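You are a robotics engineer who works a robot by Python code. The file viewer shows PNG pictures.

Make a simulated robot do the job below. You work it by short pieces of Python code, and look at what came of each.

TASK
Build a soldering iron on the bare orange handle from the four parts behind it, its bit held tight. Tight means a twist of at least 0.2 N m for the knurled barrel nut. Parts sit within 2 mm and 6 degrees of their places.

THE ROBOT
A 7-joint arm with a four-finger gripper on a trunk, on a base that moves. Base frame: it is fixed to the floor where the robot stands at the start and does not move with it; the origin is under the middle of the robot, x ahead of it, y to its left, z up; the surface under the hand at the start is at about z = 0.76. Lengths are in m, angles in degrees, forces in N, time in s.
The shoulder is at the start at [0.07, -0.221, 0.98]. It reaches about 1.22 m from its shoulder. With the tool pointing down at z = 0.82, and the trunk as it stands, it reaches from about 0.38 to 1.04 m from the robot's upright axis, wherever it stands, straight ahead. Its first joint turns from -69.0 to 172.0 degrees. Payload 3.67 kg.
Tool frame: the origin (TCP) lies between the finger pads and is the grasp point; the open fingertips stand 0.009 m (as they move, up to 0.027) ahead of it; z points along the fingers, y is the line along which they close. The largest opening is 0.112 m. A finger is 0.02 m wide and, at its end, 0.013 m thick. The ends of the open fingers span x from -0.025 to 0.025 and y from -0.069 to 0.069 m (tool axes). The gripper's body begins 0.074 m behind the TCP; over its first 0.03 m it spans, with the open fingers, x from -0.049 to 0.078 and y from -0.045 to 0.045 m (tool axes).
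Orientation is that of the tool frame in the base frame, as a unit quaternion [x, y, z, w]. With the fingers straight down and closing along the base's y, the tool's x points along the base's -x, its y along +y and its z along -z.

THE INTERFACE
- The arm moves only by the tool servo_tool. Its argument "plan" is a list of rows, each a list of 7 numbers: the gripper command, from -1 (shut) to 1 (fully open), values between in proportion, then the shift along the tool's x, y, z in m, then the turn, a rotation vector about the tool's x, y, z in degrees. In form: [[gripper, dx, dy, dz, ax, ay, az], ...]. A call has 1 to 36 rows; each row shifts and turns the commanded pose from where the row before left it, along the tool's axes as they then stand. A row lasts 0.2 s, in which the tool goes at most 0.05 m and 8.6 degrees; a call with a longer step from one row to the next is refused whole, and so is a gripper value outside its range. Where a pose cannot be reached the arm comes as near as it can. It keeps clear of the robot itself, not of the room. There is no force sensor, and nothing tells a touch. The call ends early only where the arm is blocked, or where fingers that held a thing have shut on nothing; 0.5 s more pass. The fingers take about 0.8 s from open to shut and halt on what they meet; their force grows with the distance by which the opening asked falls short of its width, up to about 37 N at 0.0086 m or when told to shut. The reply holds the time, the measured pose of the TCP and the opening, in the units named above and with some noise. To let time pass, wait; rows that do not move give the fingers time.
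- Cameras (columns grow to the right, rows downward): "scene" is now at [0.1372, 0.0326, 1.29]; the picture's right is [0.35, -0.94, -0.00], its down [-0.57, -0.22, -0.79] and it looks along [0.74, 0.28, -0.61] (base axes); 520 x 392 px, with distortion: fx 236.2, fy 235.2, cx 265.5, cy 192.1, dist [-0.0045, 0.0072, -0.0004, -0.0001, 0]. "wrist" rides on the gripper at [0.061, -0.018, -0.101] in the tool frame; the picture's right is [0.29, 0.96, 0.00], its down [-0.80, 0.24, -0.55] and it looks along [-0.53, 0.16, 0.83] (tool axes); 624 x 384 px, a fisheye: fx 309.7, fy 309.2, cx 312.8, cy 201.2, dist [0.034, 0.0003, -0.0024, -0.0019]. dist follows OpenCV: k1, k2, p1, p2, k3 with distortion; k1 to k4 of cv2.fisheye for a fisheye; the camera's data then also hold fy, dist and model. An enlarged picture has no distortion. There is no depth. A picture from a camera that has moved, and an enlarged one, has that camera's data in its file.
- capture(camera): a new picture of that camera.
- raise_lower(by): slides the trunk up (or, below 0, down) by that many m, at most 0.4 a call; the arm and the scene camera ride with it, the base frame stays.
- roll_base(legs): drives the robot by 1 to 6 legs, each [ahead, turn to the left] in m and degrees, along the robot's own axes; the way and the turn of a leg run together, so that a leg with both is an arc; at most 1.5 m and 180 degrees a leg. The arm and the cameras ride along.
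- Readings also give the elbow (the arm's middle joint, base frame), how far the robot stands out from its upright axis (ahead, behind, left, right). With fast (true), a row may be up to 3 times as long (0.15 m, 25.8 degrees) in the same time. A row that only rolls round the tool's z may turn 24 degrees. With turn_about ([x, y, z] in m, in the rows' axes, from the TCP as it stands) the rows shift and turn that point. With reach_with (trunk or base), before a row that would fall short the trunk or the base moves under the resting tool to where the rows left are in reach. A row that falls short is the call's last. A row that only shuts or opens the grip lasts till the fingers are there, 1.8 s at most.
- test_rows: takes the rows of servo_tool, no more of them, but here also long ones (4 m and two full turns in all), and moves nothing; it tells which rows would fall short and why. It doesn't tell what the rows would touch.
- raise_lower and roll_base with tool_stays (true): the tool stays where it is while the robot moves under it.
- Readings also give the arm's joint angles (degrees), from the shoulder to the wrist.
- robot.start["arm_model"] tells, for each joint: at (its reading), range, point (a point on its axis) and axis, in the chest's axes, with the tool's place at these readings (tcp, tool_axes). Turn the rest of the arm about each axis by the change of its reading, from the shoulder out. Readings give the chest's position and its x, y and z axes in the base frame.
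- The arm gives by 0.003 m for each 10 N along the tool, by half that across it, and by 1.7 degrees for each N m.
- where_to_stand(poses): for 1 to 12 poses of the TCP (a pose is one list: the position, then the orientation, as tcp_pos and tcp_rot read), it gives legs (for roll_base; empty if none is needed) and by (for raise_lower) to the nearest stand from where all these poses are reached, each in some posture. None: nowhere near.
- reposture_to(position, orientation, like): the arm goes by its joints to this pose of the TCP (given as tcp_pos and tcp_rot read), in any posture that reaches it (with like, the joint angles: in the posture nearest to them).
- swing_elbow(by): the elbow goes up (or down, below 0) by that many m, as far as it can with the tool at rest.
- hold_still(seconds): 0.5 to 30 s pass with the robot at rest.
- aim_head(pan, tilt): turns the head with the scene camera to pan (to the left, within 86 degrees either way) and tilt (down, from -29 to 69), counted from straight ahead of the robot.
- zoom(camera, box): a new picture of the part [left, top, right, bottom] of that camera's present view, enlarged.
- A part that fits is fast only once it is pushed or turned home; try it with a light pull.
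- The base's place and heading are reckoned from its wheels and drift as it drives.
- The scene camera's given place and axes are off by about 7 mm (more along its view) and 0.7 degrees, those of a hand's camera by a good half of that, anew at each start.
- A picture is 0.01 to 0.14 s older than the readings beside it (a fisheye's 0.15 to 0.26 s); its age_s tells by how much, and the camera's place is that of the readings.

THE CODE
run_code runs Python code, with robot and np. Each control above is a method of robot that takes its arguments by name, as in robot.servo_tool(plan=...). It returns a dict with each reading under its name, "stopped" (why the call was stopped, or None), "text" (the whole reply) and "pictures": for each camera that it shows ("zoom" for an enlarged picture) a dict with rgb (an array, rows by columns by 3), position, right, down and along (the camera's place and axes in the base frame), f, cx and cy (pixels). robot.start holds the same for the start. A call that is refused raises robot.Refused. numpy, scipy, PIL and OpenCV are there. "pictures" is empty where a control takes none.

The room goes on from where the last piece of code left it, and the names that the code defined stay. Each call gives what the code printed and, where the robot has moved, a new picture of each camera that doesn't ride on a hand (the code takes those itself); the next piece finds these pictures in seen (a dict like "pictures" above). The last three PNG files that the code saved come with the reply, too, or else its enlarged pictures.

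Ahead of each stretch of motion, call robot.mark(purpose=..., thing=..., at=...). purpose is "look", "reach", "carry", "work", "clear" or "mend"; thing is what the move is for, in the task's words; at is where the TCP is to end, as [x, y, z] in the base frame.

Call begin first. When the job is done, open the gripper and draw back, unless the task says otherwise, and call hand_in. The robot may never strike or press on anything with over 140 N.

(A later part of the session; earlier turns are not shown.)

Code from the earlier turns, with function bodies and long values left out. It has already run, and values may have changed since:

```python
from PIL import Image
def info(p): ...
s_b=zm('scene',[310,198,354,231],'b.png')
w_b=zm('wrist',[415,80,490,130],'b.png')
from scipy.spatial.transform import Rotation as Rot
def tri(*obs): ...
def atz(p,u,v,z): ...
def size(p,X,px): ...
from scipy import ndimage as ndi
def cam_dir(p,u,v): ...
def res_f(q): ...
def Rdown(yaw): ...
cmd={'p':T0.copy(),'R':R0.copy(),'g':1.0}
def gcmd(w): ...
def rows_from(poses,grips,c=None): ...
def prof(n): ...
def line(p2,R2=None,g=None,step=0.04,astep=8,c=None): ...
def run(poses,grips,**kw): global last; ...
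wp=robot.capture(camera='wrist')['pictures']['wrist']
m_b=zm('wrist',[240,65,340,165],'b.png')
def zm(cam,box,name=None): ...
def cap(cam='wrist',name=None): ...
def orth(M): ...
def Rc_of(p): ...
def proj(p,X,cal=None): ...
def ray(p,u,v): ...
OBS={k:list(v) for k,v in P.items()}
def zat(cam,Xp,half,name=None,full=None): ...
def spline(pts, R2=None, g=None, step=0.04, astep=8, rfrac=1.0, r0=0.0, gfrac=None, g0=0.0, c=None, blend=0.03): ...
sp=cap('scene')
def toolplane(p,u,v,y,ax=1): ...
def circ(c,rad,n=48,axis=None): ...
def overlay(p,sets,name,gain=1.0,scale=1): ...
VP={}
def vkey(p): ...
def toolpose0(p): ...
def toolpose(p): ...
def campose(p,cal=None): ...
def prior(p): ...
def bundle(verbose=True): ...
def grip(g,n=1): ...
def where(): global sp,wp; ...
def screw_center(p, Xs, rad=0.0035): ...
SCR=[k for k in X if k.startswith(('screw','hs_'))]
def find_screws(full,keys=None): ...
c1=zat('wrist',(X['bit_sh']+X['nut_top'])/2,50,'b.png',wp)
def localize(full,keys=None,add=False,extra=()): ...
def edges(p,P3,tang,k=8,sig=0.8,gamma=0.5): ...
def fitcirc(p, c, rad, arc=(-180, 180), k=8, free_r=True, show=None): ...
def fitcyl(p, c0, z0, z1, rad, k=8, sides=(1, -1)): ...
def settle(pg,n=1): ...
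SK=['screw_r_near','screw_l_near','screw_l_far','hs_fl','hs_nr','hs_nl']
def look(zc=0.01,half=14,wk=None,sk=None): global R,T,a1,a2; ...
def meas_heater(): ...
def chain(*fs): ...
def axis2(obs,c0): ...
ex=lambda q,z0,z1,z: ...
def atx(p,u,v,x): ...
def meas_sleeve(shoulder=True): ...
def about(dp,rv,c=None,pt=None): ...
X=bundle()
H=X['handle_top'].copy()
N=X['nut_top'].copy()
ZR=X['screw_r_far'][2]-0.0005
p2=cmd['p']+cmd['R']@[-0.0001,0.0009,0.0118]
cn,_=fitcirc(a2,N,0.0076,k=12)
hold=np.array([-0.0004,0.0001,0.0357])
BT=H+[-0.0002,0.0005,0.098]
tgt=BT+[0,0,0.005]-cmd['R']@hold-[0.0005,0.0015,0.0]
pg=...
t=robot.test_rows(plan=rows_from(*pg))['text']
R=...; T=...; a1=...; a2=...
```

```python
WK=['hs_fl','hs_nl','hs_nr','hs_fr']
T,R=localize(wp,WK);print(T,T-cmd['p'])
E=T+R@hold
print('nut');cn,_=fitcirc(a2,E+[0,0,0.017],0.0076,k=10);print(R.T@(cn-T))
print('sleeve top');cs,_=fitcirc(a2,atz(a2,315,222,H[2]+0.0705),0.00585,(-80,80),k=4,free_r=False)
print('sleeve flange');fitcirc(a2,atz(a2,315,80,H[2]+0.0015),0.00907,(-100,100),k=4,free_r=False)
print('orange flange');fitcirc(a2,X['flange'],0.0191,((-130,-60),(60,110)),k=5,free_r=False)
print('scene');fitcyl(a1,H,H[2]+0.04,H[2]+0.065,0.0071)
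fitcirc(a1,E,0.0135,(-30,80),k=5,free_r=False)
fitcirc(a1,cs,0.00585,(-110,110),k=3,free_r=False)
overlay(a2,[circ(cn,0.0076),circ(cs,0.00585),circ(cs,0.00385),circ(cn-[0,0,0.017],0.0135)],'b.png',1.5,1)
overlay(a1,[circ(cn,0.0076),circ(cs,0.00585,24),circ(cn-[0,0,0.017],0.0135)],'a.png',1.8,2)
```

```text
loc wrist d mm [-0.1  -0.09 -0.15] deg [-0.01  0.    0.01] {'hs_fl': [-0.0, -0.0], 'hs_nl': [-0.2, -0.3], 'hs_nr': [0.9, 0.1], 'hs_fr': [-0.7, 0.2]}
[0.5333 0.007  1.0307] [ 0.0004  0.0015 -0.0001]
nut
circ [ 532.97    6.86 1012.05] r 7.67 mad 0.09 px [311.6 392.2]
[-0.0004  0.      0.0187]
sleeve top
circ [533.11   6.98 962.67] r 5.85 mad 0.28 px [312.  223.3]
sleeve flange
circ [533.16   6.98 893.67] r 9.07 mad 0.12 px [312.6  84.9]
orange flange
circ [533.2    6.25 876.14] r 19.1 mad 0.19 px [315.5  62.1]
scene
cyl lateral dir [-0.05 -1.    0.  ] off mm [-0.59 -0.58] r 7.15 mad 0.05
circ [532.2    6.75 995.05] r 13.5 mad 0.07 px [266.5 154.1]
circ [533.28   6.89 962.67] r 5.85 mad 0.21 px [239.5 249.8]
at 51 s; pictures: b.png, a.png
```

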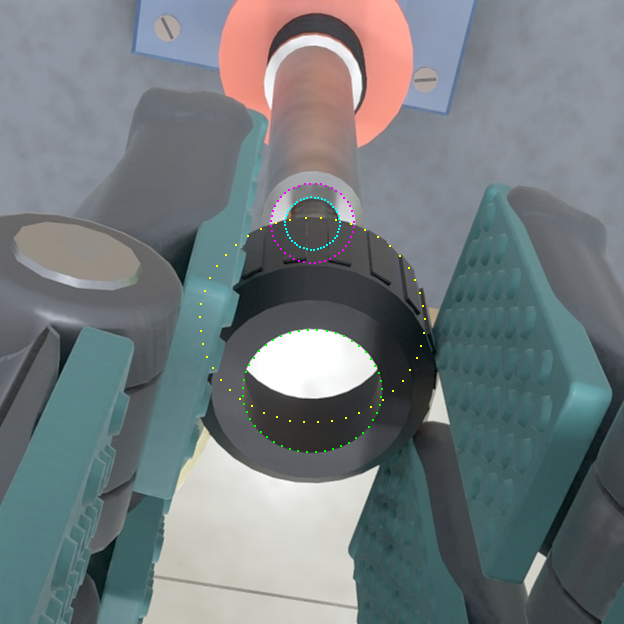

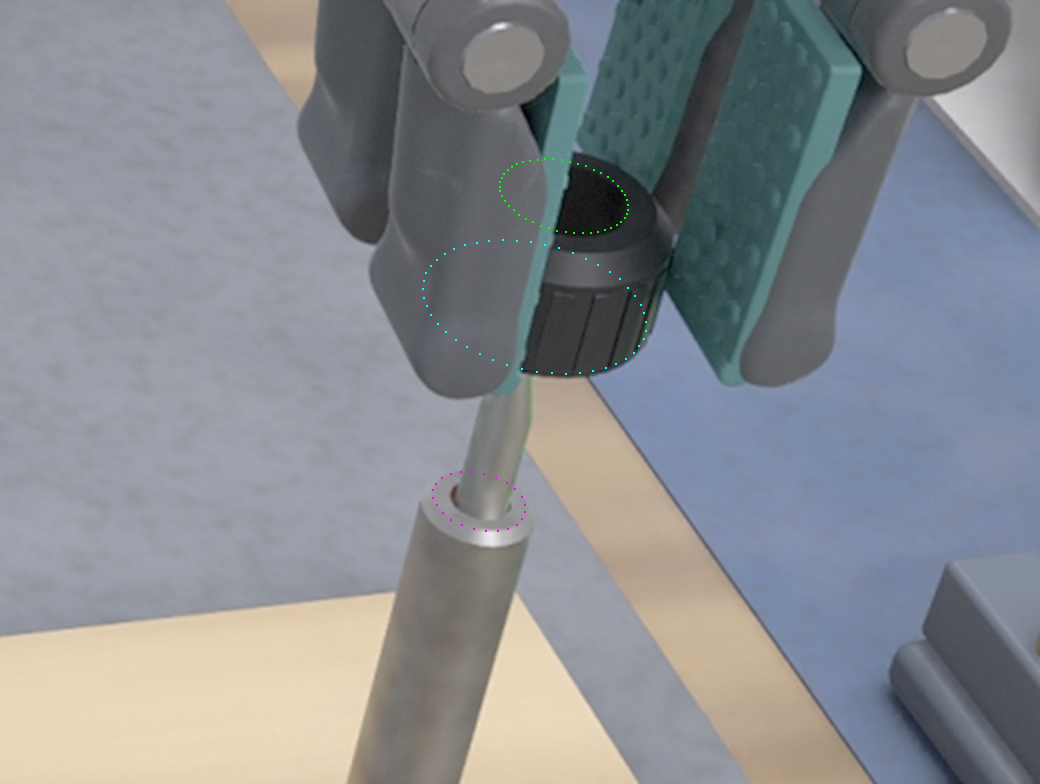

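```python
pg=chain(lambda c:line(c['p']+[0.0001,0,-0.038],step=0.012,c=c),lambda c:line(c['p']+[0,0,-0.018],step=0.005,c=c))
r=run(*settle(pg,1))
def look2(zc=0.05,half=26,wk=None):
    global T,R,a1,a2
    where()
    try:
        T,R=localize(wp,wk or WK)
    except Exception as e:
        print('no loc',e);T,R=VP[vkey(wp)]=prior(wp)
    print('TCP',T,'err mm',((T-cmd['p'])*1e3).round(2),'end-H mm',((T+R@hold-H)*1e3).round(2),'palm gap mm',round((T[2]+0.074-H[2]-0.098)*1e3,2))
    localize(sp,SK)
    a1=zat('scene',H+[0,0,zc],half,'a.png',sp)
    a2=zm('wrist',[245,90,385,230],'b.png')
look2(0.06)
```

```text
stopped None t 53.7 pos [0.5351, 0.0083, 0.9747] err mm [ 2.   2.8 -0.2] rot err [0.09 0.14 0.07] open 0.0247 q [134.2, 29.5, 68.9, 120.5, -54.9, -75.3, -126.1]
mean tcp [0.5347 0.0079 0.9749] err mm [1.61 2.36 0.08] rot err [0.03 0.18 0.07]
drop hs_fr [ 6.8 12.2 15. ]
loc wrist d mm [ -3.09  -0.76 -20.73] deg [0.03 0.03 0.2 ] {'hs_fl': [-0.9, 1.3], 'hs_nr': [0.8, -1.2]}
TCP [0.5316 0.0071 0.9542] err mm [ -1.48   1.6  -20.65] end-H mm [-2.2   0.64 26.35] palm gap mm 38.05
loc scene d mm [ 0.19  0.29 -0.21] deg [-0.02  0.01 -0.03] {'screw_r_near': [0.5, 0.2], 'screw_l_near': [0.1, -0.0], 'screw_l_far': [-0.2, 0.4], 'hs_fl': [0.0, -0.1], 'hs_nr': [0.1, -0.2], 'hs_nl': [-0.4, -0.2]}
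at 54 s; pictures: scene, w.png, a.png, b.png
```

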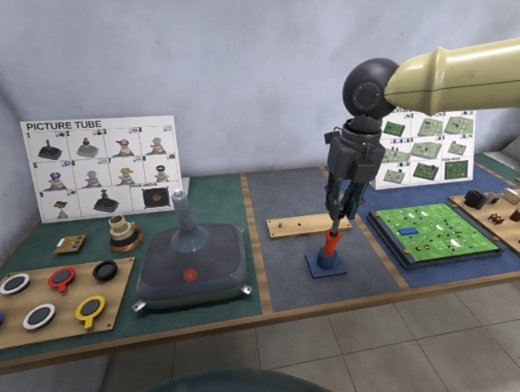

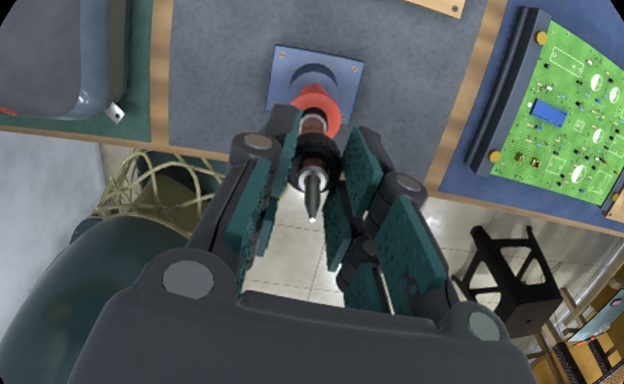

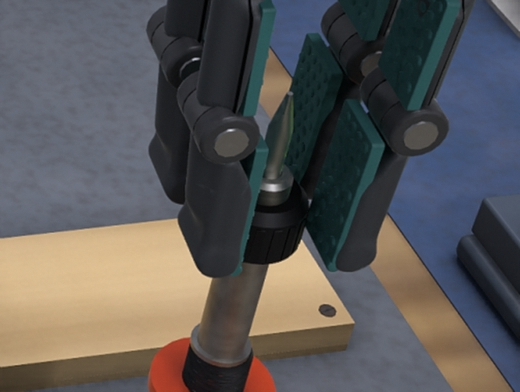

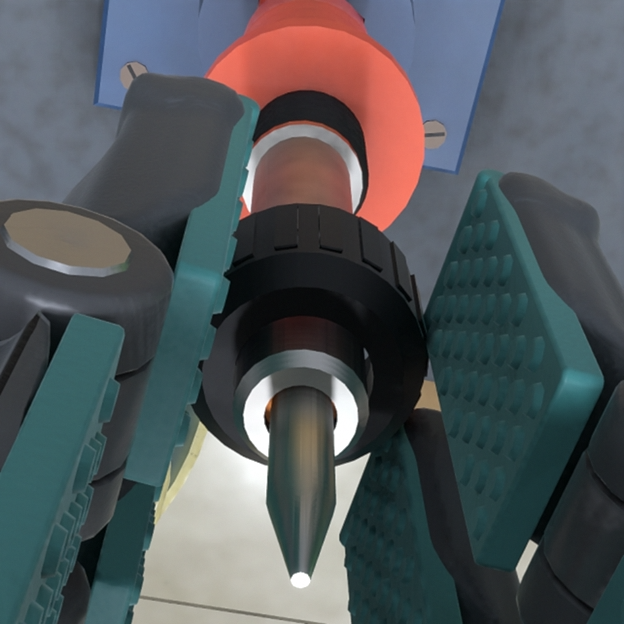

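```python
WK=['hs_fl','hs_fr','screw_r_near']
T,R=localize(wp,WK);d=T+R@hold-H;print(T,d)
dxy=-np.clip(d[:2],-0.0015,0.0015)
r=run(*settle(line(cmd['p']+[dxy[0],dxy[1],-0.044],step=0.01),2))
look2(0.03,20)
```

```text
loc wrist d mm [-0.54 -0.47 -0.96] deg [-0.01  0.    0.02] {'hs_fl': [0.2, 0.1], 'hs_fr': [-0.2, 0.0], 'screw_r_near': [0.0, -0.1]}
[0.5342 0.0074 0.974 ] [0.0004 0.0009 0.0461]
stopped None t 55.7 pos [0.5331, 0.0048, 0.93] err mm [ 0.4  0.2 -0.9] rot err [0.09 0.14 0.07] open 0.0247 q [132.4, 29.0, 66.3, 122.8, -58.2, -71.5, -124.5]
mean tcp [0.5328 0.0056 0.9309] err mm [0.06 1.   0.  ] rot err [0.06 0.11 0.11]
loc wrist d mm [-0.53  0.42 -0.68] deg [0.01 0.01 0.01] {'hs_fl': [-0.0, 0.1], 'hs_fr': [-0.0, -0.1]}
TCP [0.5323 0.0061 0.9302] err mm [-0.46  1.42 -0.67] end-H mm [-1.49 -0.45  2.33] palm gap mm 14.03
drop screw_r_near [11.2  1.5  3.   2.2  4.6  2.1]
loc scene d mm [ 0.31  0.16 -0.47] deg [-0.01 -0.    0.01] {'screw_l_near': [0.3, -0.1], 'screw_l_far': [-0.1, 0.3], 'hs_fl': [-0.2, -0.1], 'hs_nr': [0.3, -0.1], 'hs_nl': [-0.3, 0.0]}
at 56 s; pictures: scene, w.png, a.png, b.png
```

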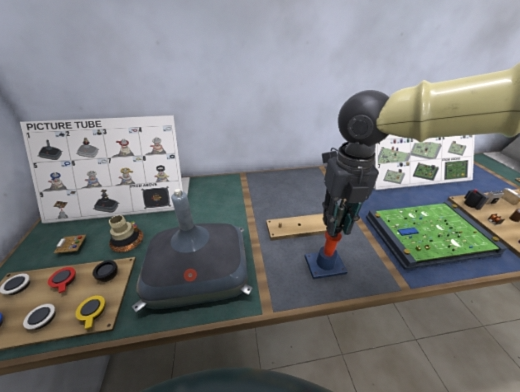

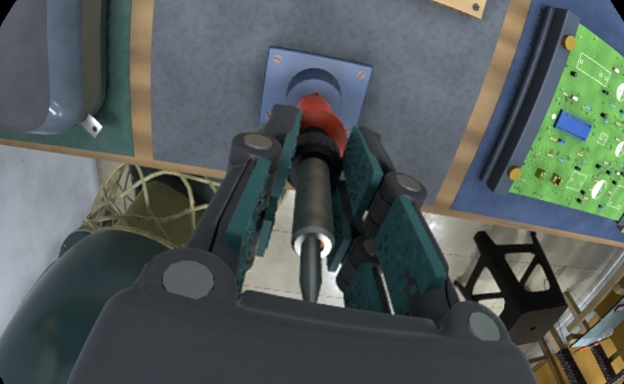

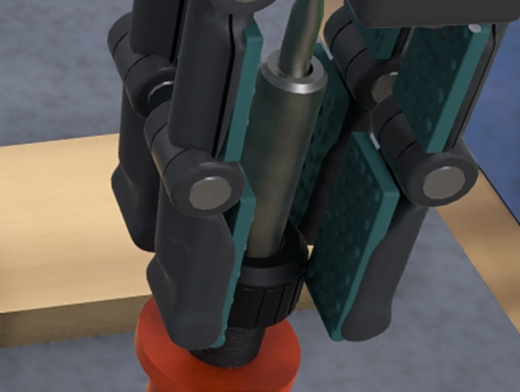

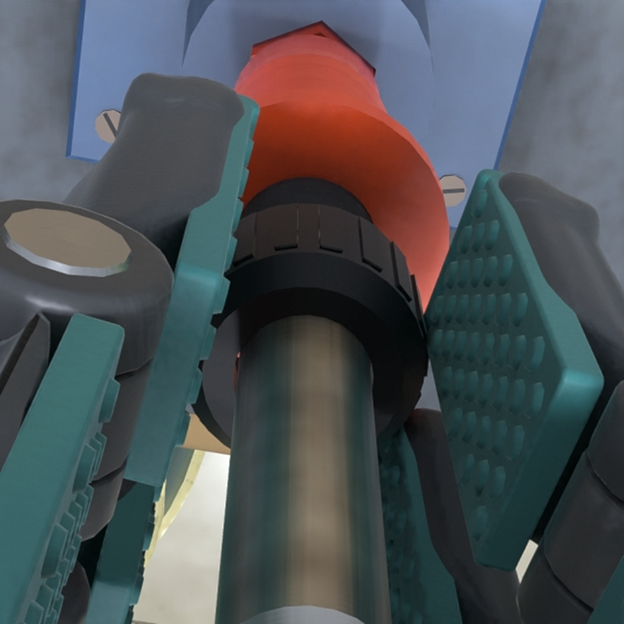

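```python
SK=['screw_l_near','screw_l_far','hs_fl','hs_nr','hs_nl']
pg=chain(lambda c:line(c['p']+[0.001,0.0004,-0.001],step=0.002,c=c),lambda c:line(c['p']+[0,0,-0.008],step=0.0025,c=c))
r=run(*settle(pg,1))
look2(0.02,16)
```

```text
stopped None t 57.2 pos [0.5336, 0.0067, 0.9235] err mm [-0.1  1.7  1.6] rot err [-0.02  0.11  0.07] open 0.0247 q [132.1, 28.7, 65.8, 123.0, -58.9, -70.9, -124.3]
mean tcp [0.5337 0.0067 0.924 ] err mm [-0.03  1.69  2.17] rot err [-0.06  0.12  0.09]
loc wrist d mm [ 0.03 -0.16 -0.73] deg [-0.   -0.01 -0.01] {'hs_fl': [0.1, 0.1], 'hs_fr': [-0.1, -0.1], 'screw_r_near': [0.1, 0.1]}
TCP [0.5337 0.0066 0.9233] err mm [0.   1.53 1.44] end-H mm [-0.02 -0.02 -4.56] palm gap mm 7.14
loc scene d mm [ 0.26  0.17 -0.47] deg [-0.01  0.    0.01] {'screw_l_near': [0.2, -0.0], 'screw_l_far': [-0.1, 0.3], 'hs_fl': [-0.0, -0.2], 'hs_nr': [0.2, -0.0], 'hs_nl': [-0.3, 0.0]}
at 57 s; pictures: scene, w.png, a.png, b.png
```

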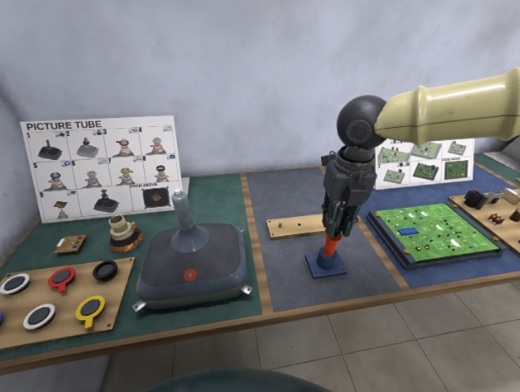

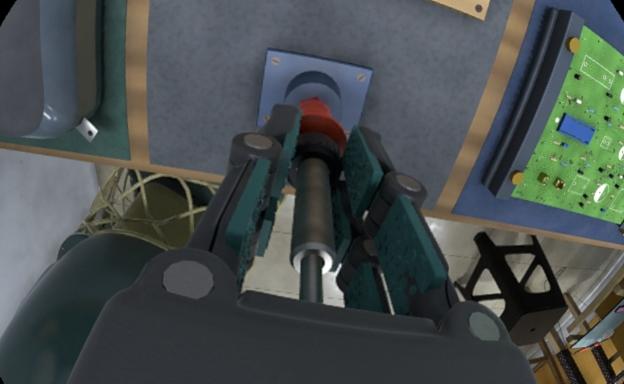

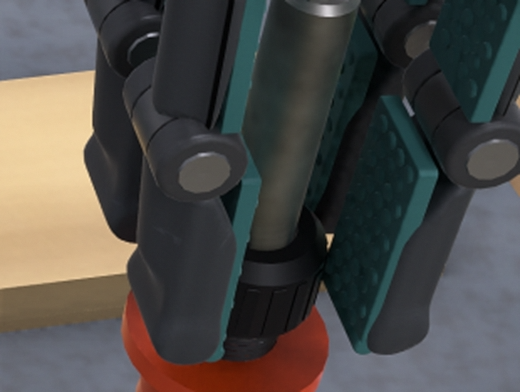

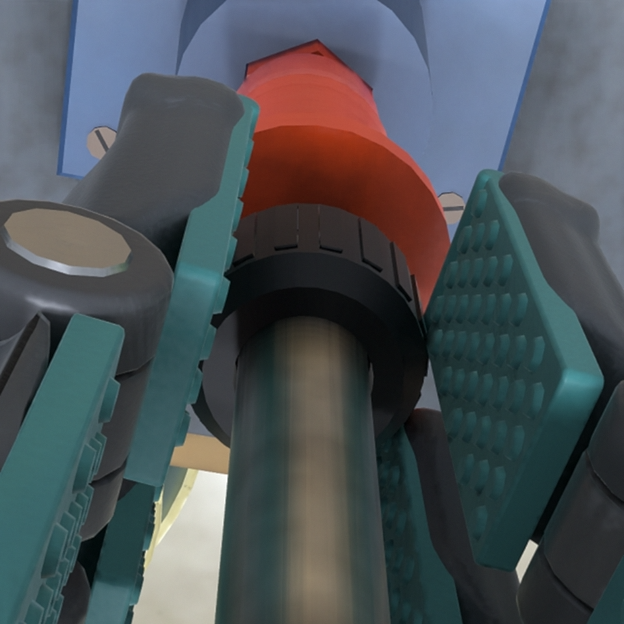

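```python
robot.mark(purpose='work',thing='knurled barrel nut, screw it down',at=(cmd['p']+[0,0,-0.002]).tolist())
yaw=205.0
def roll(deg,dp=(0,0,0),g=None,astep=18,c=None):
    c=c or cmd;g=c['g'] if g is None else g;n=1
    while np.diff(np.r_[0,prof(n)]).max()*abs(deg)>astep: n+=1
    return [(c['p']+np.array(dp)*t,c['R']@Rot.from_rotvec([0,0,deg*t],degrees=True).as_matrix()) for t in prof(n)],[g]*n
pg=roll(115,[0,0,-0.0006])
try:
    print(robot.test_rows(plan=rows_from(*pg))['text'])
    r=run(*settle(pg,1))
except robot.Refused as e:
    print('refused',e)
    r=run(*settle(roll(115),1))
yaw-=115
look2(0.02,16,['screw_r_far','hs_fr','hs_nr'])
```

```text
every row is in reach
stopped None t 59.1 pos [0.5338, 0.0065, 0.923] err mm [0.1 1.5 1.7] rot err [0.08 0.08 0.16] open 0.0247 q [150.0, 17.4, 45.7, 123.0, -41.5, -54.0, -25.1]
mean tcp [0.5339 0.0061 0.9235] err mm [0.14 1.11 2.25] rot err [0.17 0.11 0.22]
loc wrist d mm [1.23 0.51 0.15] deg [ 0.06 -0.11  0.99] {'hs_fr': [2.6, 10.2], 'hs_nr': [-2.6, -10.1]}
TCP [0.5351 0.0066 0.9237] err mm [1.37 1.61 2.4 ] end-H mm [ 1.62  0.91 -4.2 ] palm gap mm 7.5
loc scene d mm [ 0.36  0.13 -0.47] deg [-0.02  0.   -0.  ] {'screw_l_near': [0.2, -0.0], 'screw_l_far': [-0.1, 0.3], 'hs_fl': [0.0, -0.0], 'hs_nr': [0.4, 0.0], 'hs_nl': [-0.5, -0.3]}
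at 59 s; pictures: scene, w.png, a.png, b.png
```

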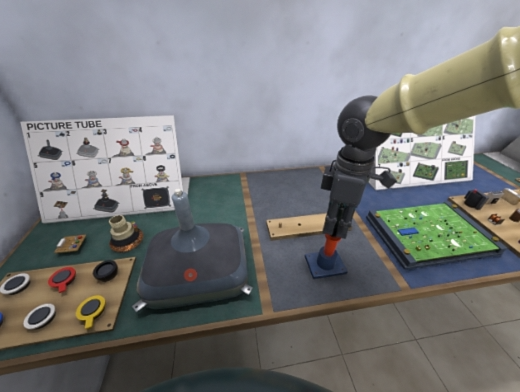

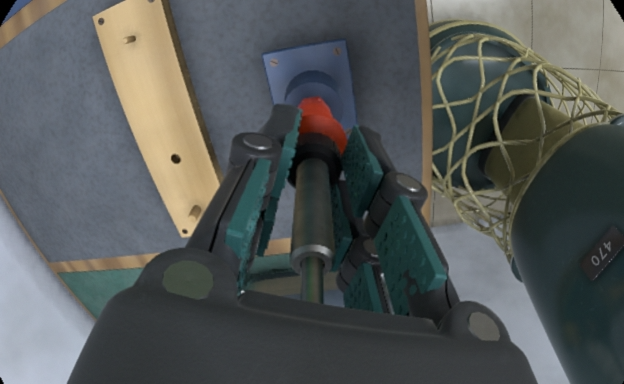

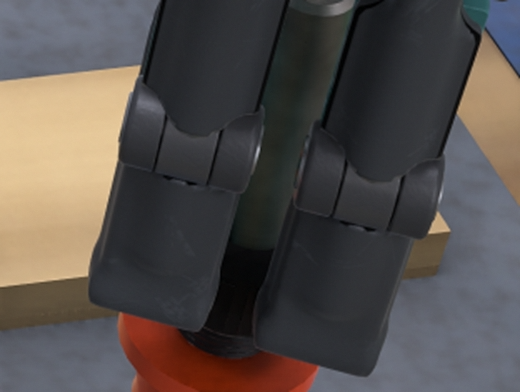

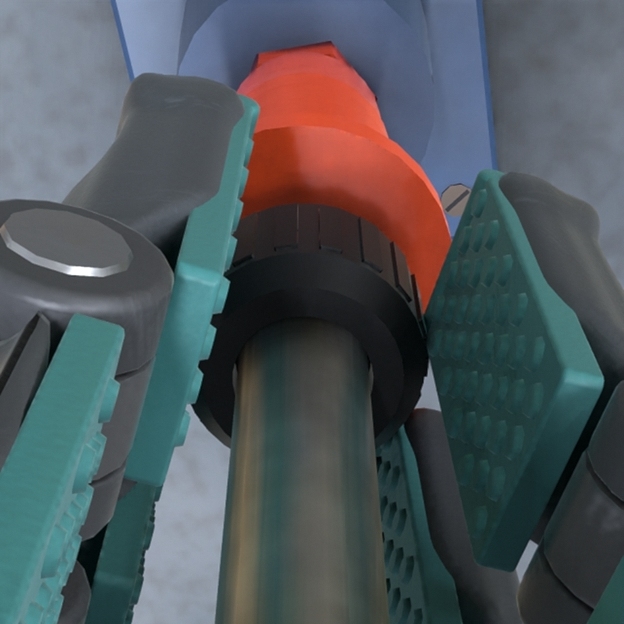

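```python
def flange_v(p):
    im=ndi.gaussian_filter(p['rgb'].astype(float),(1,3,0))
    col=im[100:200,295:305].mean(1);G=np.linalg.norm(np.gradient(col,axis=0),axis=1);i=G[:-2].argmax()
    return 100+i+0.5*(G[i-1]-G[i+1])/(G[i-1]-2*G[i]+G[i+1])
print(flange_v(a2));hist=[(115,a1,a2,wp)]
pg=roll(185,[0,0,-0.0009])
t=robot.test_rows(plan=rows_from(*pg))['text'];print(t)
if 'every' in t:
    r=run(*settle(pg,2));yaw-=185
    look2(0.02,16,['hs_fl','hs_nl','screw_l_far','screw_l_near']);print(flange_v(a2));hist.append((300,a1,a2,wp))
    print(last['elbow'],last['joints allow a turn about the tool\'s z of'])
```

```text
125.13688671410013
every row is in reach
stopped None t 62.0 pos [0.5339, 0.0066, 0.9227] err mm [0.2 1.6 2.3] rot err [-0.41 -0.06 -0.43] open 0.0247 q [167.6, -8.2, 24.5, 123.0, 2.6, -42.5, 119.2]
mean tcp [0.5333 0.0066 0.9226] err mm [-0.44  1.57  2.26] rot err [-0.5  -0.05 -0.49]
loc wrist d mm [ 0.03  0.6  -0.62] deg [0.   0.01 0.07] {'hs_fl': [-0.3, -0.7], 'hs_nl': [0.3, 0.7]}
TCP [0.5333 0.0072 0.922 ] err mm [-0.42  2.17  1.64] end-H mm [ 0.03  0.21 -5.85] palm gap mm 5.84
loc scene d mm [ 0.26  0.21 -0.42] deg [-0.02  0.01  0.01] {'screw_l_near': [0.2, -0.0], 'screw_l_far': [-0.1, 0.4], 'hs_fl': [-0.0, -0.2], 'hs_nr': [0.4, 0.0], 'hs_nl': [-0.5, -0.1]}
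155.56837996446018
[0.213, -0.1318, 1.4724] [60.0, -360.0]
at 62 s; pictures: scene, w.png, a.png, b.png
```

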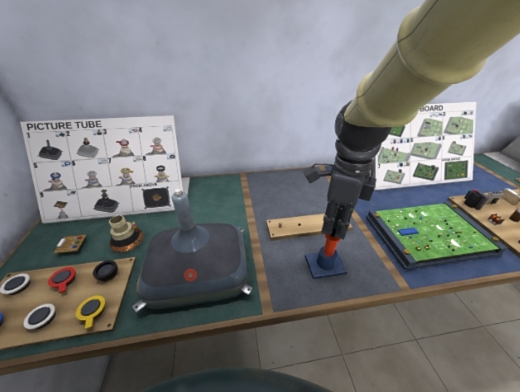

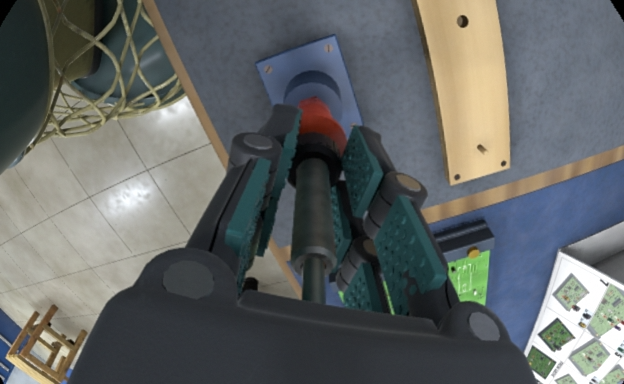

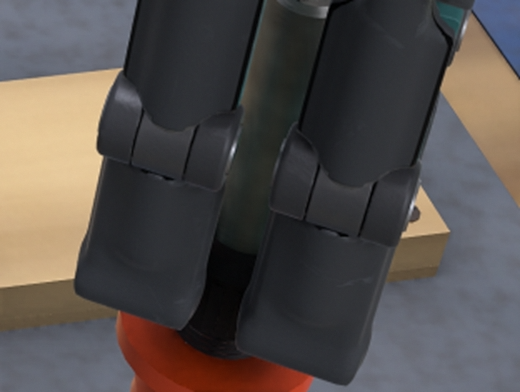

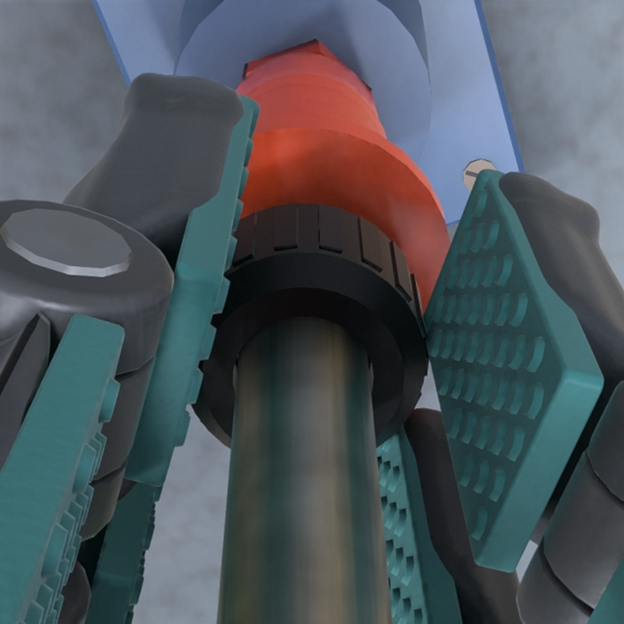

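```python
robot.mark(purpose='work',thing='knurled barrel nut, wind back for the next turn',at=(cmd['p']+[0,0,0.0015]).tolist())
def windback(deg,dz):
    p2=cmd['p']+[0,0,dz]
    pg=chain(lambda c:([(p2,c['R'])],[gcmd(0.038)]),lambda c:([(p2,c['R'])],[gcmd(0.038)]),lambda c:roll(-deg,astep=23.5,c=c))
    t=robot.test_rows(plan=rows_from(*pg))['text'];print(t)
    assert 'every' in t
    global yaw
    run(*settle(pg,1));yaw+=deg
windback(315,0.0016)
look2(0.015,16,['hs_fl','hs_fr','screw_r_near'])
print(last['elbow'],last['joints allow a turn about the tool\'s z of'])
```

```text
every row is in reach
stopped None t 66.3 pos [0.535, 0.0068, 0.9224] err mm [1.3 1.8 0.4] rot err [ 0.04 -0.11  0.13] open 0.0378 q [121.8, 31.7, 76.5, 123.2, -65.2, -79.2, -134.1]
mean tcp [0.5345 0.007  0.9225] err mm [0.79 1.96 0.49] rot err [ 0.01 -0.05  0.06]
loc wrist d mm [-0.07  0.41 -1.12] deg [ 0.    0.   -0.01] {'hs_fl': [-0.0, -0.0], 'hs_fr': [0.0, 0.0], 'screw_r_near': [-0.0, 0.0]}
TCP [0.5344 0.0074 0.9213] err mm [ 0.71  2.36 -0.62] end-H mm [ 0.86  0.79 -6.52] palm gap mm 5.18
loc scene d mm [ 0.44  0.18 -0.54] deg [-0.01  0.    0.  ] {'screw_l_near': [0.0, 0.2], 'screw_l_far': [0.0, 0.2], 'hs_fl': [-0.0, -0.1], 'hs_nr': [0.2, 0.2], 'hs_nl': [-0.2, -0.4]}
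[0.4671, -0.4625, 1.2169] [360.0, -40.0]
at 66 s; pictures: scene, w.png, a.png, b.png
```

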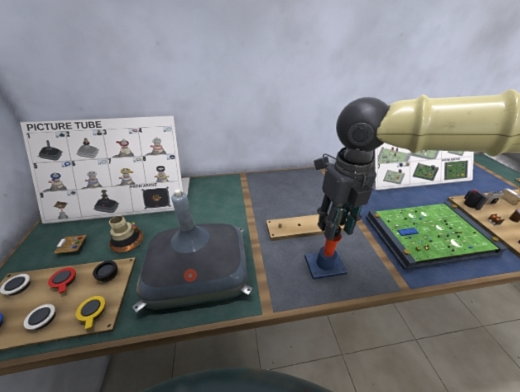

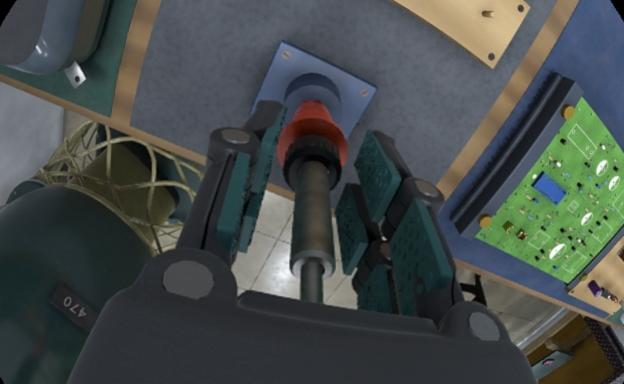

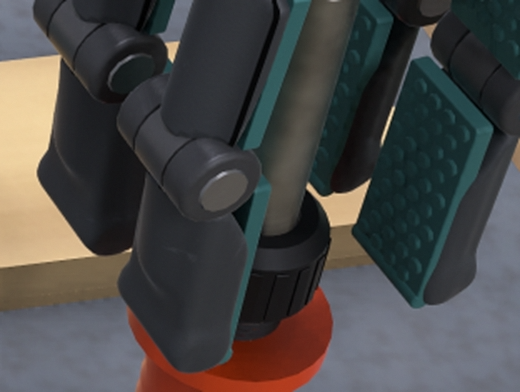

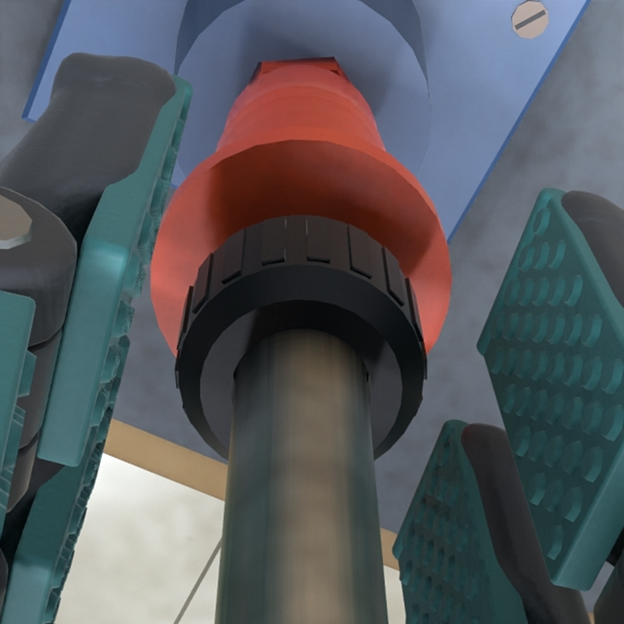

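```python
def nut_height(p):
    f,_=fitcirc(p,X['flange'],0.0191,(20,110),k=4,free_r=False)
    best=None
    z0=nut_height.z
    c,_=fitcirc(p,np.r_[f[:2],H[2]+z0],0.0135,(-5,70),k=6,free_r=False)
    u,v=proj(p,c);q=atx(p,u,v,f[0]);print('nut bottom - H mm',round((q[2]-H[2])*1e3,2),'lat',round((q[1]-f[1])*1e3,2));nut_height.z=q[2]-H[2]
    return q
nut_height.z=-0.0058
nut_height(a1)
def knurl():
    return zm('wrist',[284,122,346,184])
def kstrip(ps,name='c.png'):
    Image.fromarray(np.vstack([(255*(p['rgb'][110:330]/255.)**0.5).astype(np.uint8) for p in ps])).save(name)
GL=gcmd(0.0212)
def regrip(p2,g=GL):
    p2=np.array(p2);run([(p2,cmd['R'])]*2,[gcmd(0.031),g])
robot.mark(purpose='work',thing='knurled barrel nut, screw it down',at=[0.5336,0.0047,cmd['p'][2]-0.0013])
regrip([0.5329,0.0045,cmd['p'][2]])
k0=knurl()
r=run(*settle(roll(160,[0.0003,0.0004,-0.0009],astep=23.5),1));yaw-=160
k1=knurl();kstrip([k0,k1]);T,R=where()
```

```text
circ [533.25   6.28 876.14] r 19.1 mad 0.11 px [230.  304.8]
circ [532.98   6.28 886.37] r 13.5 mad 0.19 px [239.8 269.1]
nut bottom - H mm -6.07 lat -0.01
stopped None t 66.7 pos [0.534, 0.0051, 0.9209] err mm [ 1.1  0.6 -1.1] rot err [ 0.19 -0.18  0.13] open 0.0253 q [121.9, 31.8, 76.5, 123.3, -65.2, -79.1, -134.1]
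stopped None t 69.5 pos [0.534, 0.0055, 0.921] err mm [ 0.8  0.6 -0.1] rot err [-0.11  0.2   0.16] open 0.0248 q [145.1, 21.4, 51.3, 123.1, -47.8, -58.6, 11.0]
mean tcp [0.5341 0.0056 0.9218] err mm [0.95 0.66 0.75] rot err [0.02 0.14 0.12]
at 70 s; pictures: scene, c.png, w.png
```

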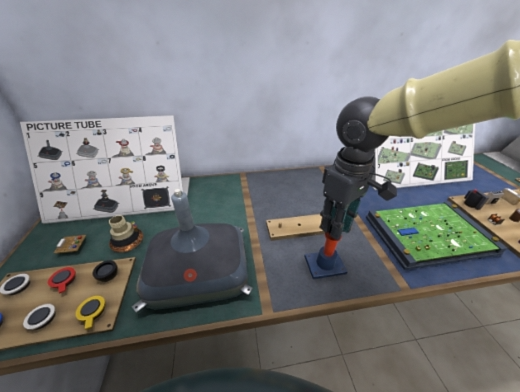

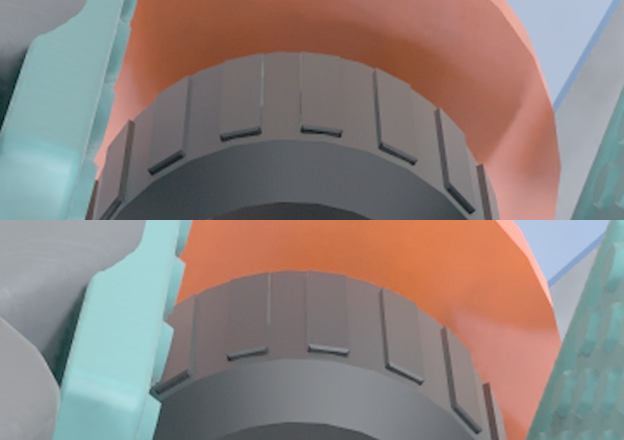

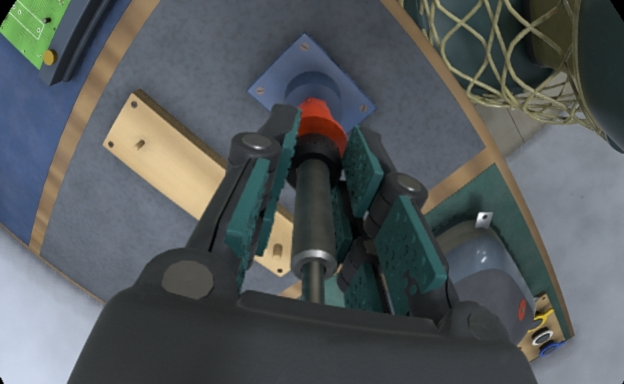

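```python
r=run(*settle(roll(153,[0.0003,0.0,-0.0008],astep=23.5),1));yaw-=153
k2=knurl();kstrip([k1,k2]);T,R=where();print(yaw)
```

```text
stopped None t 71.9 pos [0.5345, 0.0054, 0.9204] err mm [1.  0.5 0.1] rot err [ 0.16 -0.   -0.08] open 0.0248 q [166.6, -6.3, 25.4, 123.1, -0.2, -42.1, 119.3]
mean tcp [0.5344 0.0058 0.9213] err mm [0.89 0.95 0.98] rot err [ 0.04 -0.03 -0.04]
-93.0
at 72 s; pictures: scene, c.png, w.png
```

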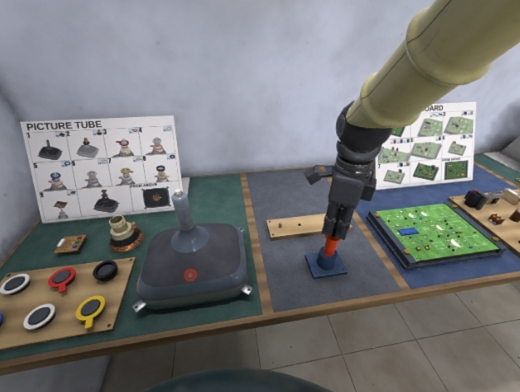

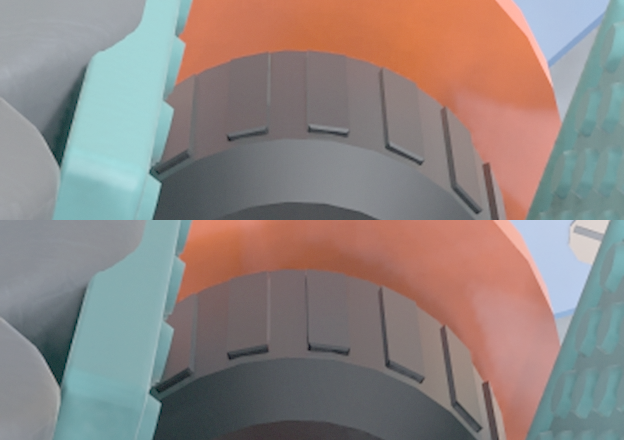

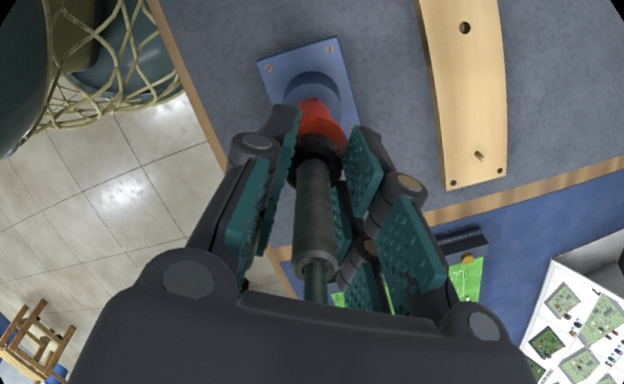

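```python
robot.mark(purpose='work',thing='knurled barrel nut, wind back for the next turn',at=cmd['p'].tolist())
windback(313,0.0003)
look2(0.015,16,['hs_fl','hs_fr','screw_r_near']);nut_height(a1)
```

```text
every row is in reach
stopped None t 76.7 pos [0.534, 0.0055, 0.9204] err mm [ 0.5  0.6 -0.2] rot err [ 0.25 -0.03 -0.12] open 0.0382 q [121.5, 31.9, 76.8, 123.2, -65.2, -79.3, -133.9]
mean tcp [0.5329 0.0059 0.921 ] err mm [-0.55  1.05  0.46] rot err [ 0.27  0.07 -0.13]
loc wrist d mm [0.6  0.86 0.85] deg [ 0.   -0.02 -0.01] {'hs_fl': [0.1, 0.1], 'hs_fr': [-0.3, -0.1], 'screw_r_near': [0.2, 0.1]}
TCP [0.5336 0.0068 0.9219] err mm [0.05 1.91 1.31] end-H mm [-0.09  0.37 -5.99] palm gap mm 5.71
loc scene d mm [ 0.41  0.09 -0.37] deg [-0.02  0.01  0.01] {'screw_l_near': [0.1, -0.0], 'screw_l_far': [-0.2, 0.4], 'hs_fl': [-0.1, -0.0], 'hs_nr': [0.2, 0.2], 'hs_nl': [-0.1, -0.5]}
circ [533.27   6.28 876.14] r 19.1 mad 0.1 px [230.6 304.3]
circ [532.12   6.24 886.1 ] r 13.5 mad 0.14 px [239.8 272.8]
nut bottom - H mm -7.2 lat -0.1
at 77 s; pictures: scene, w.png, a.png, b.png
```

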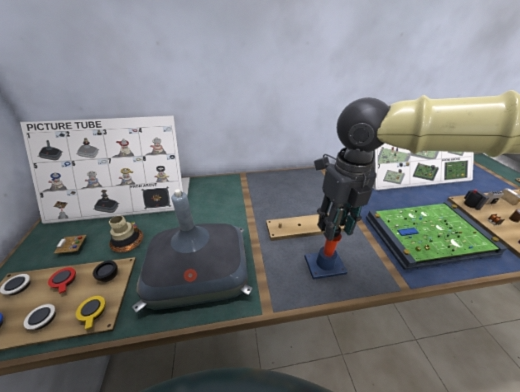

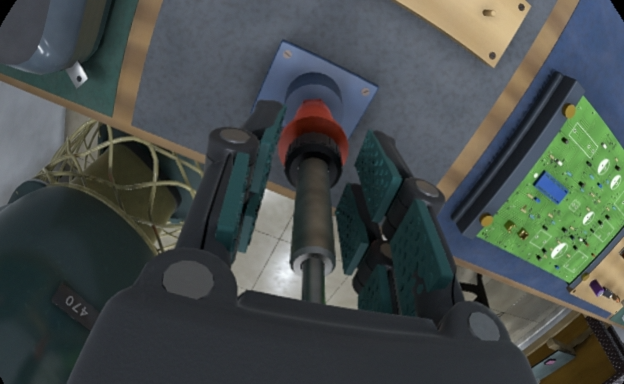

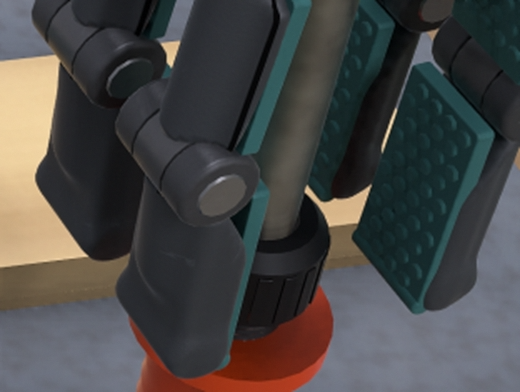

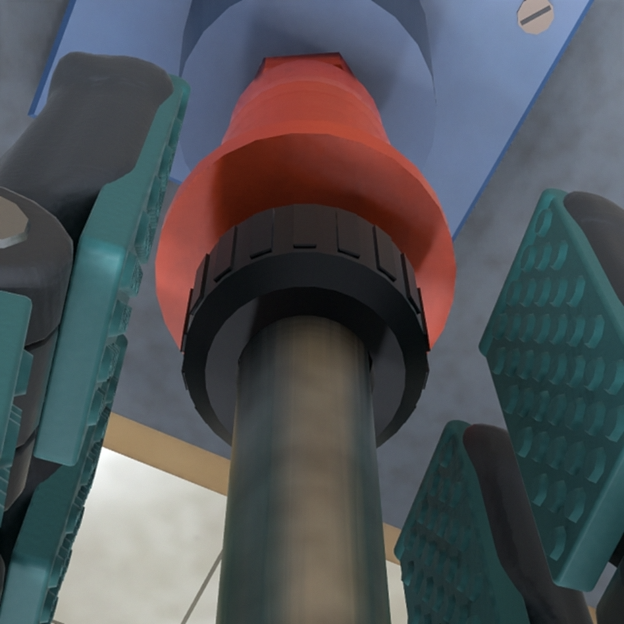

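```python
robot.mark(purpose='work',thing='knurled barrel nut, screw it down',at=[0.5333,0.005,cmd['p'][2]-0.0017])
def regrip(p2,g=GL):
    p2=np.array(p2);run([(p2,cmd['R'])]*3,[gcmd(0.031),g,g])
regrip([0.5332,0.0047,cmd['p'][2]-0.0004])
k0=knurl()
r=run(*settle(roll(153,[-0.0003,0.0005,-0.0007],astep=23.5),1));yaw-=153
k1=knurl();kstrip([k0,k1]);T,R=where()
```

```text
stopped None t 77.9 pos [0.5339, 0.0056, 0.9211] err mm [0.7 0.9 0.9] rot err [-0.    0.   -0.12] open 0.0255 q [121.6, 31.8, 76.7, 123.2, -65.2, -79.4, -133.9]
stopped None t 80.1 pos [0.5326, 0.0065, 0.9201] err mm [-0.3  1.3  0.6] rot err [-0.03 -0.16  0.16] open 0.0255 q [143.3, 22.6, 53.1, 123.3, -50.0, -60.0, 6.0]
mean tcp [0.5328 0.0063 0.921 ] err mm [-0.1   1.15  1.51] rot err [ 0.04 -0.19  0.1 ]
at 80 s; pictures: scene, c.png, w.png
```

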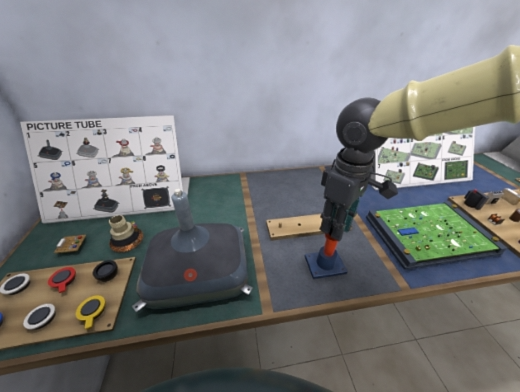

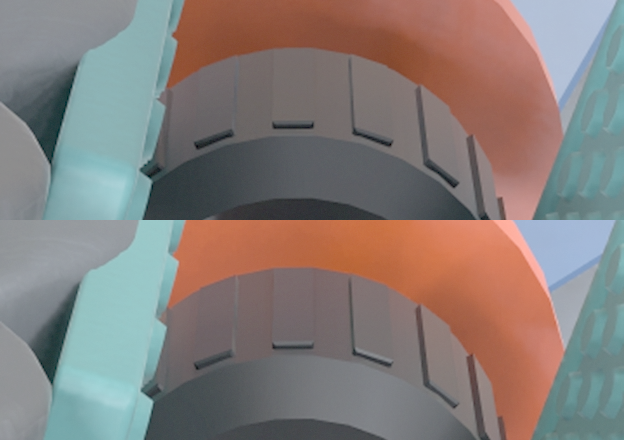

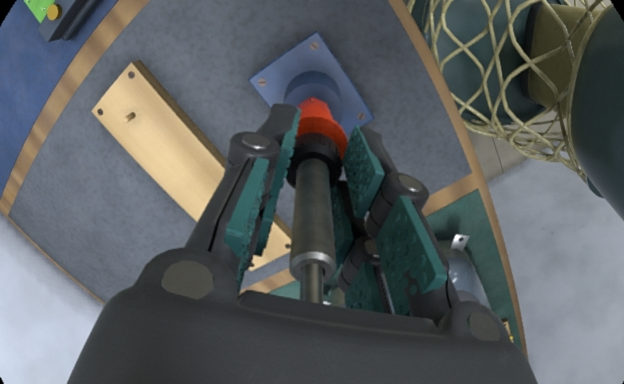

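```python
r=run(*settle(roll(167,[0.0002,0.0,-0.0006],astep=23.5),1));yaw-=167
k2=knurl();kstrip([k1,k2]);T,R=where();print(yaw)
```

```text
stopped None t 82.4 pos [0.5339, 0.0067, 0.9191] err mm [0.8 1.5 0.2] rot err [ 0.07 -0.09 -0.3 ] open 0.0255 q [166.9, -7.1, 25.0, 123.3, 1.3, -41.6, 125.3]
mean tcp [0.5332 0.006  0.9195] err mm [0.09 0.8  0.6 ] rot err [ 0.07 -0.08 -0.28]
-100.0
at 82 s; pictures: scene, c.png, w.png
```

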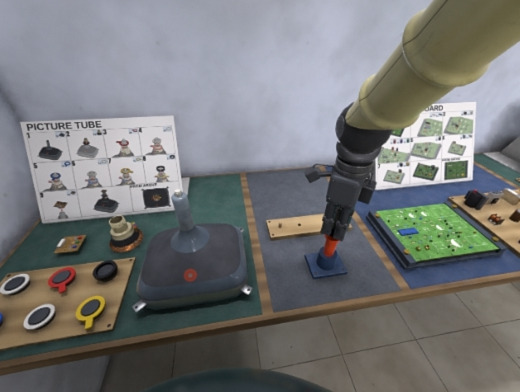

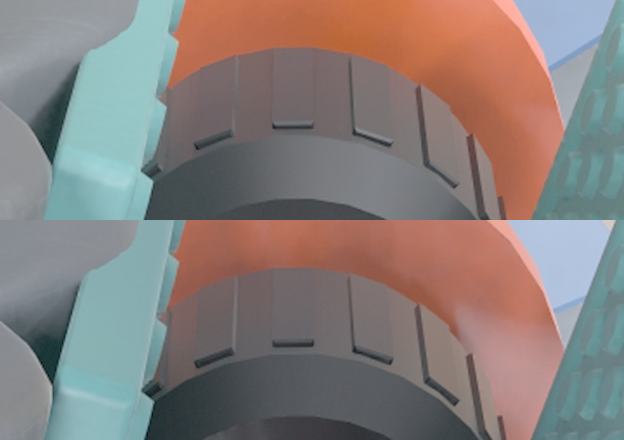

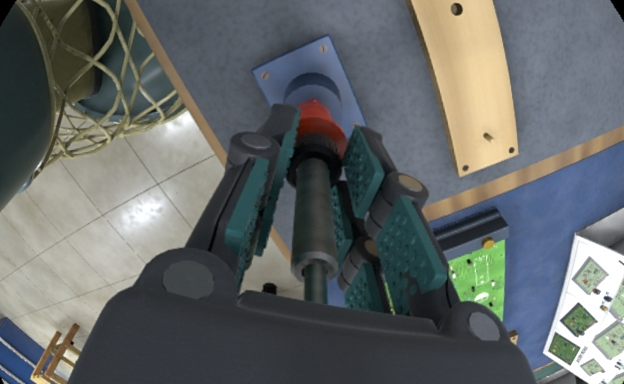

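```python
robot.mark(purpose='work',thing='knurled barrel nut, wind back for the next turn',at=cmd['p'].tolist())
windback(320,0.0002)
look2(0.015,16,['hs_fl','hs_fr','screw_r_near']);nut_height(a1)
a3=zat('scene',H+[0,0,0.09],16,'c.png',sp)
```

```text
every row is in reach
stopped None t 86.6 pos [0.5337, 0.0053, 0.9191] err mm [0.6 0.1 0. ] rot err [-0.04  0.11 -0.01] open 0.0379 q [121.0, 32.0, 77.1, 123.3, -65.6, -79.7, -133.9]
mean tcp [0.533  0.0053 0.9197] err mm [-0.13  0.06  0.6 ] rot err [-0.06  0.1   0.03]
drop screw_r_near [5.5 0.9 6.6]
loc wrist d mm [0.98 1.03 0.16] deg [-0.1  -0.07 -0.88] {'hs_fl': [3.1, -6.2], 'hs_fr': [-3.1, 6.1]}
TCP [0.534  0.0063 0.9198] err mm [0.86 1.09 0.75] end-H mm [ 0.32 -0.41 -8.05] palm gap mm 3.65
loc scene d mm [ 0.41  0.06 -0.35] deg [-0.02  0.01  0.01] {'screw_l_near': [0.1, -0.1], 'screw_l_far': [-0.1, 0.4], 'hs_fl': [-0.1, -0.0], 'hs_nr': [0.2, 0.2], 'hs_nl': [-0.1, -0.4]}
circ [533.29   6.19 876.14] r 19.1 mad 0.11 px [231.1 304.9]
circ [531.92   6.2  884.97] r 13.5 mad 0.14 px [238.7 278.3]
nut bottom - H mm -8.56 lat -0.05
at 87 s; pictures: scene, a.png, b.png, c.png
```

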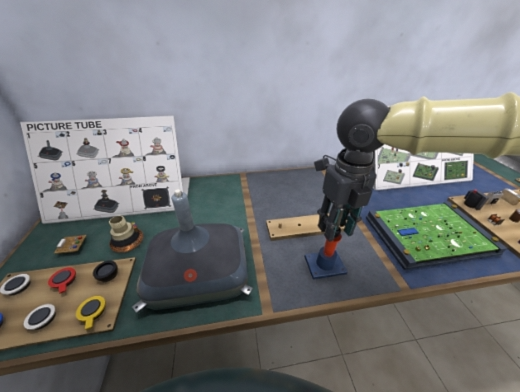

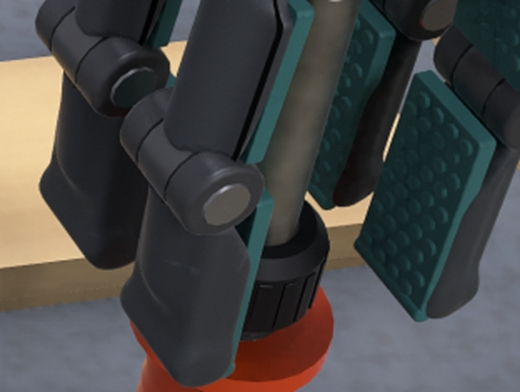

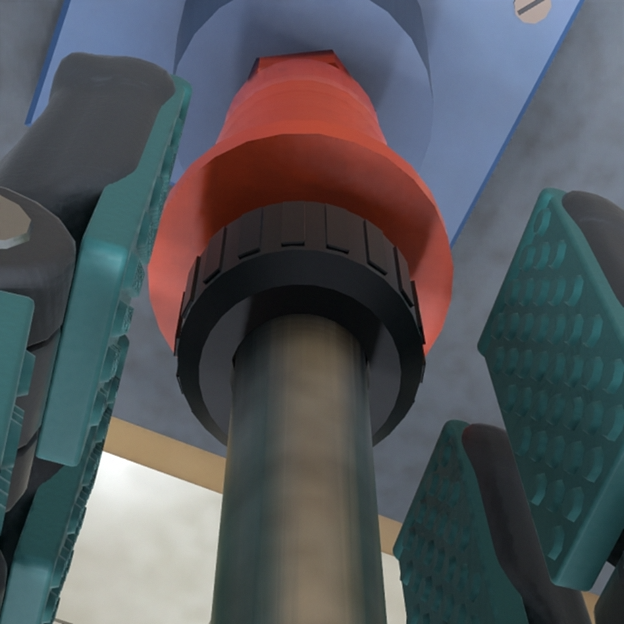

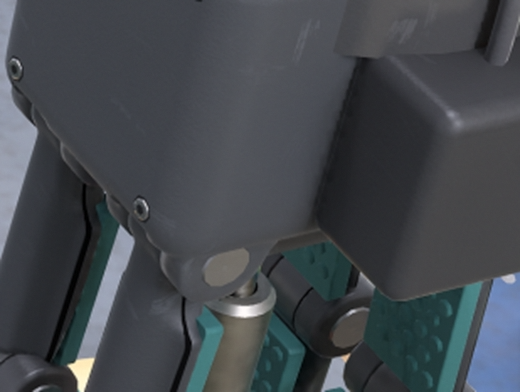

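```python
robot.mark(purpose='work',thing='knurled barrel nut, screw it down',at=[0.5333,0.005,cmd['p'][2]-0.0015])
regrip([0.5331,0.0050,cmd['p'][2]-0.0002])
k0=knurl()
r=run(*settle(roll(130,[-0.0001,0.0002,-0.0005],astep=23.5),1));yaw-=130
k1=knurl();kstrip([k0,k1]);T,R=where()
```

```text
stopped None t 87.8 pos [0.5337, 0.0058, 0.9188] err mm [ 0.6  0.8 -0.1] rot err [ 0.07  0.15 -0.01] open 0.0256 q [121.0, 31.9, 77.1, 123.3, -65.5, -79.6, -133.9]
stopped None t 89.8 pos [0.5345, 0.0069, 0.9188] err mm [1.5 1.7 0.4] rot err [ 0.08 -0.08 -0.  ] open 0.0256 q [138.7, 25.5, 58.0, 123.3, -54.4, -64.0, -13.2]
mean tcp [0.5348 0.0065 0.9184] err mm [1.77 1.3  0.01] rot err [ 0.19 -0.12  0.02]
at 90 s; pictures: scene, c.png, w.png
```

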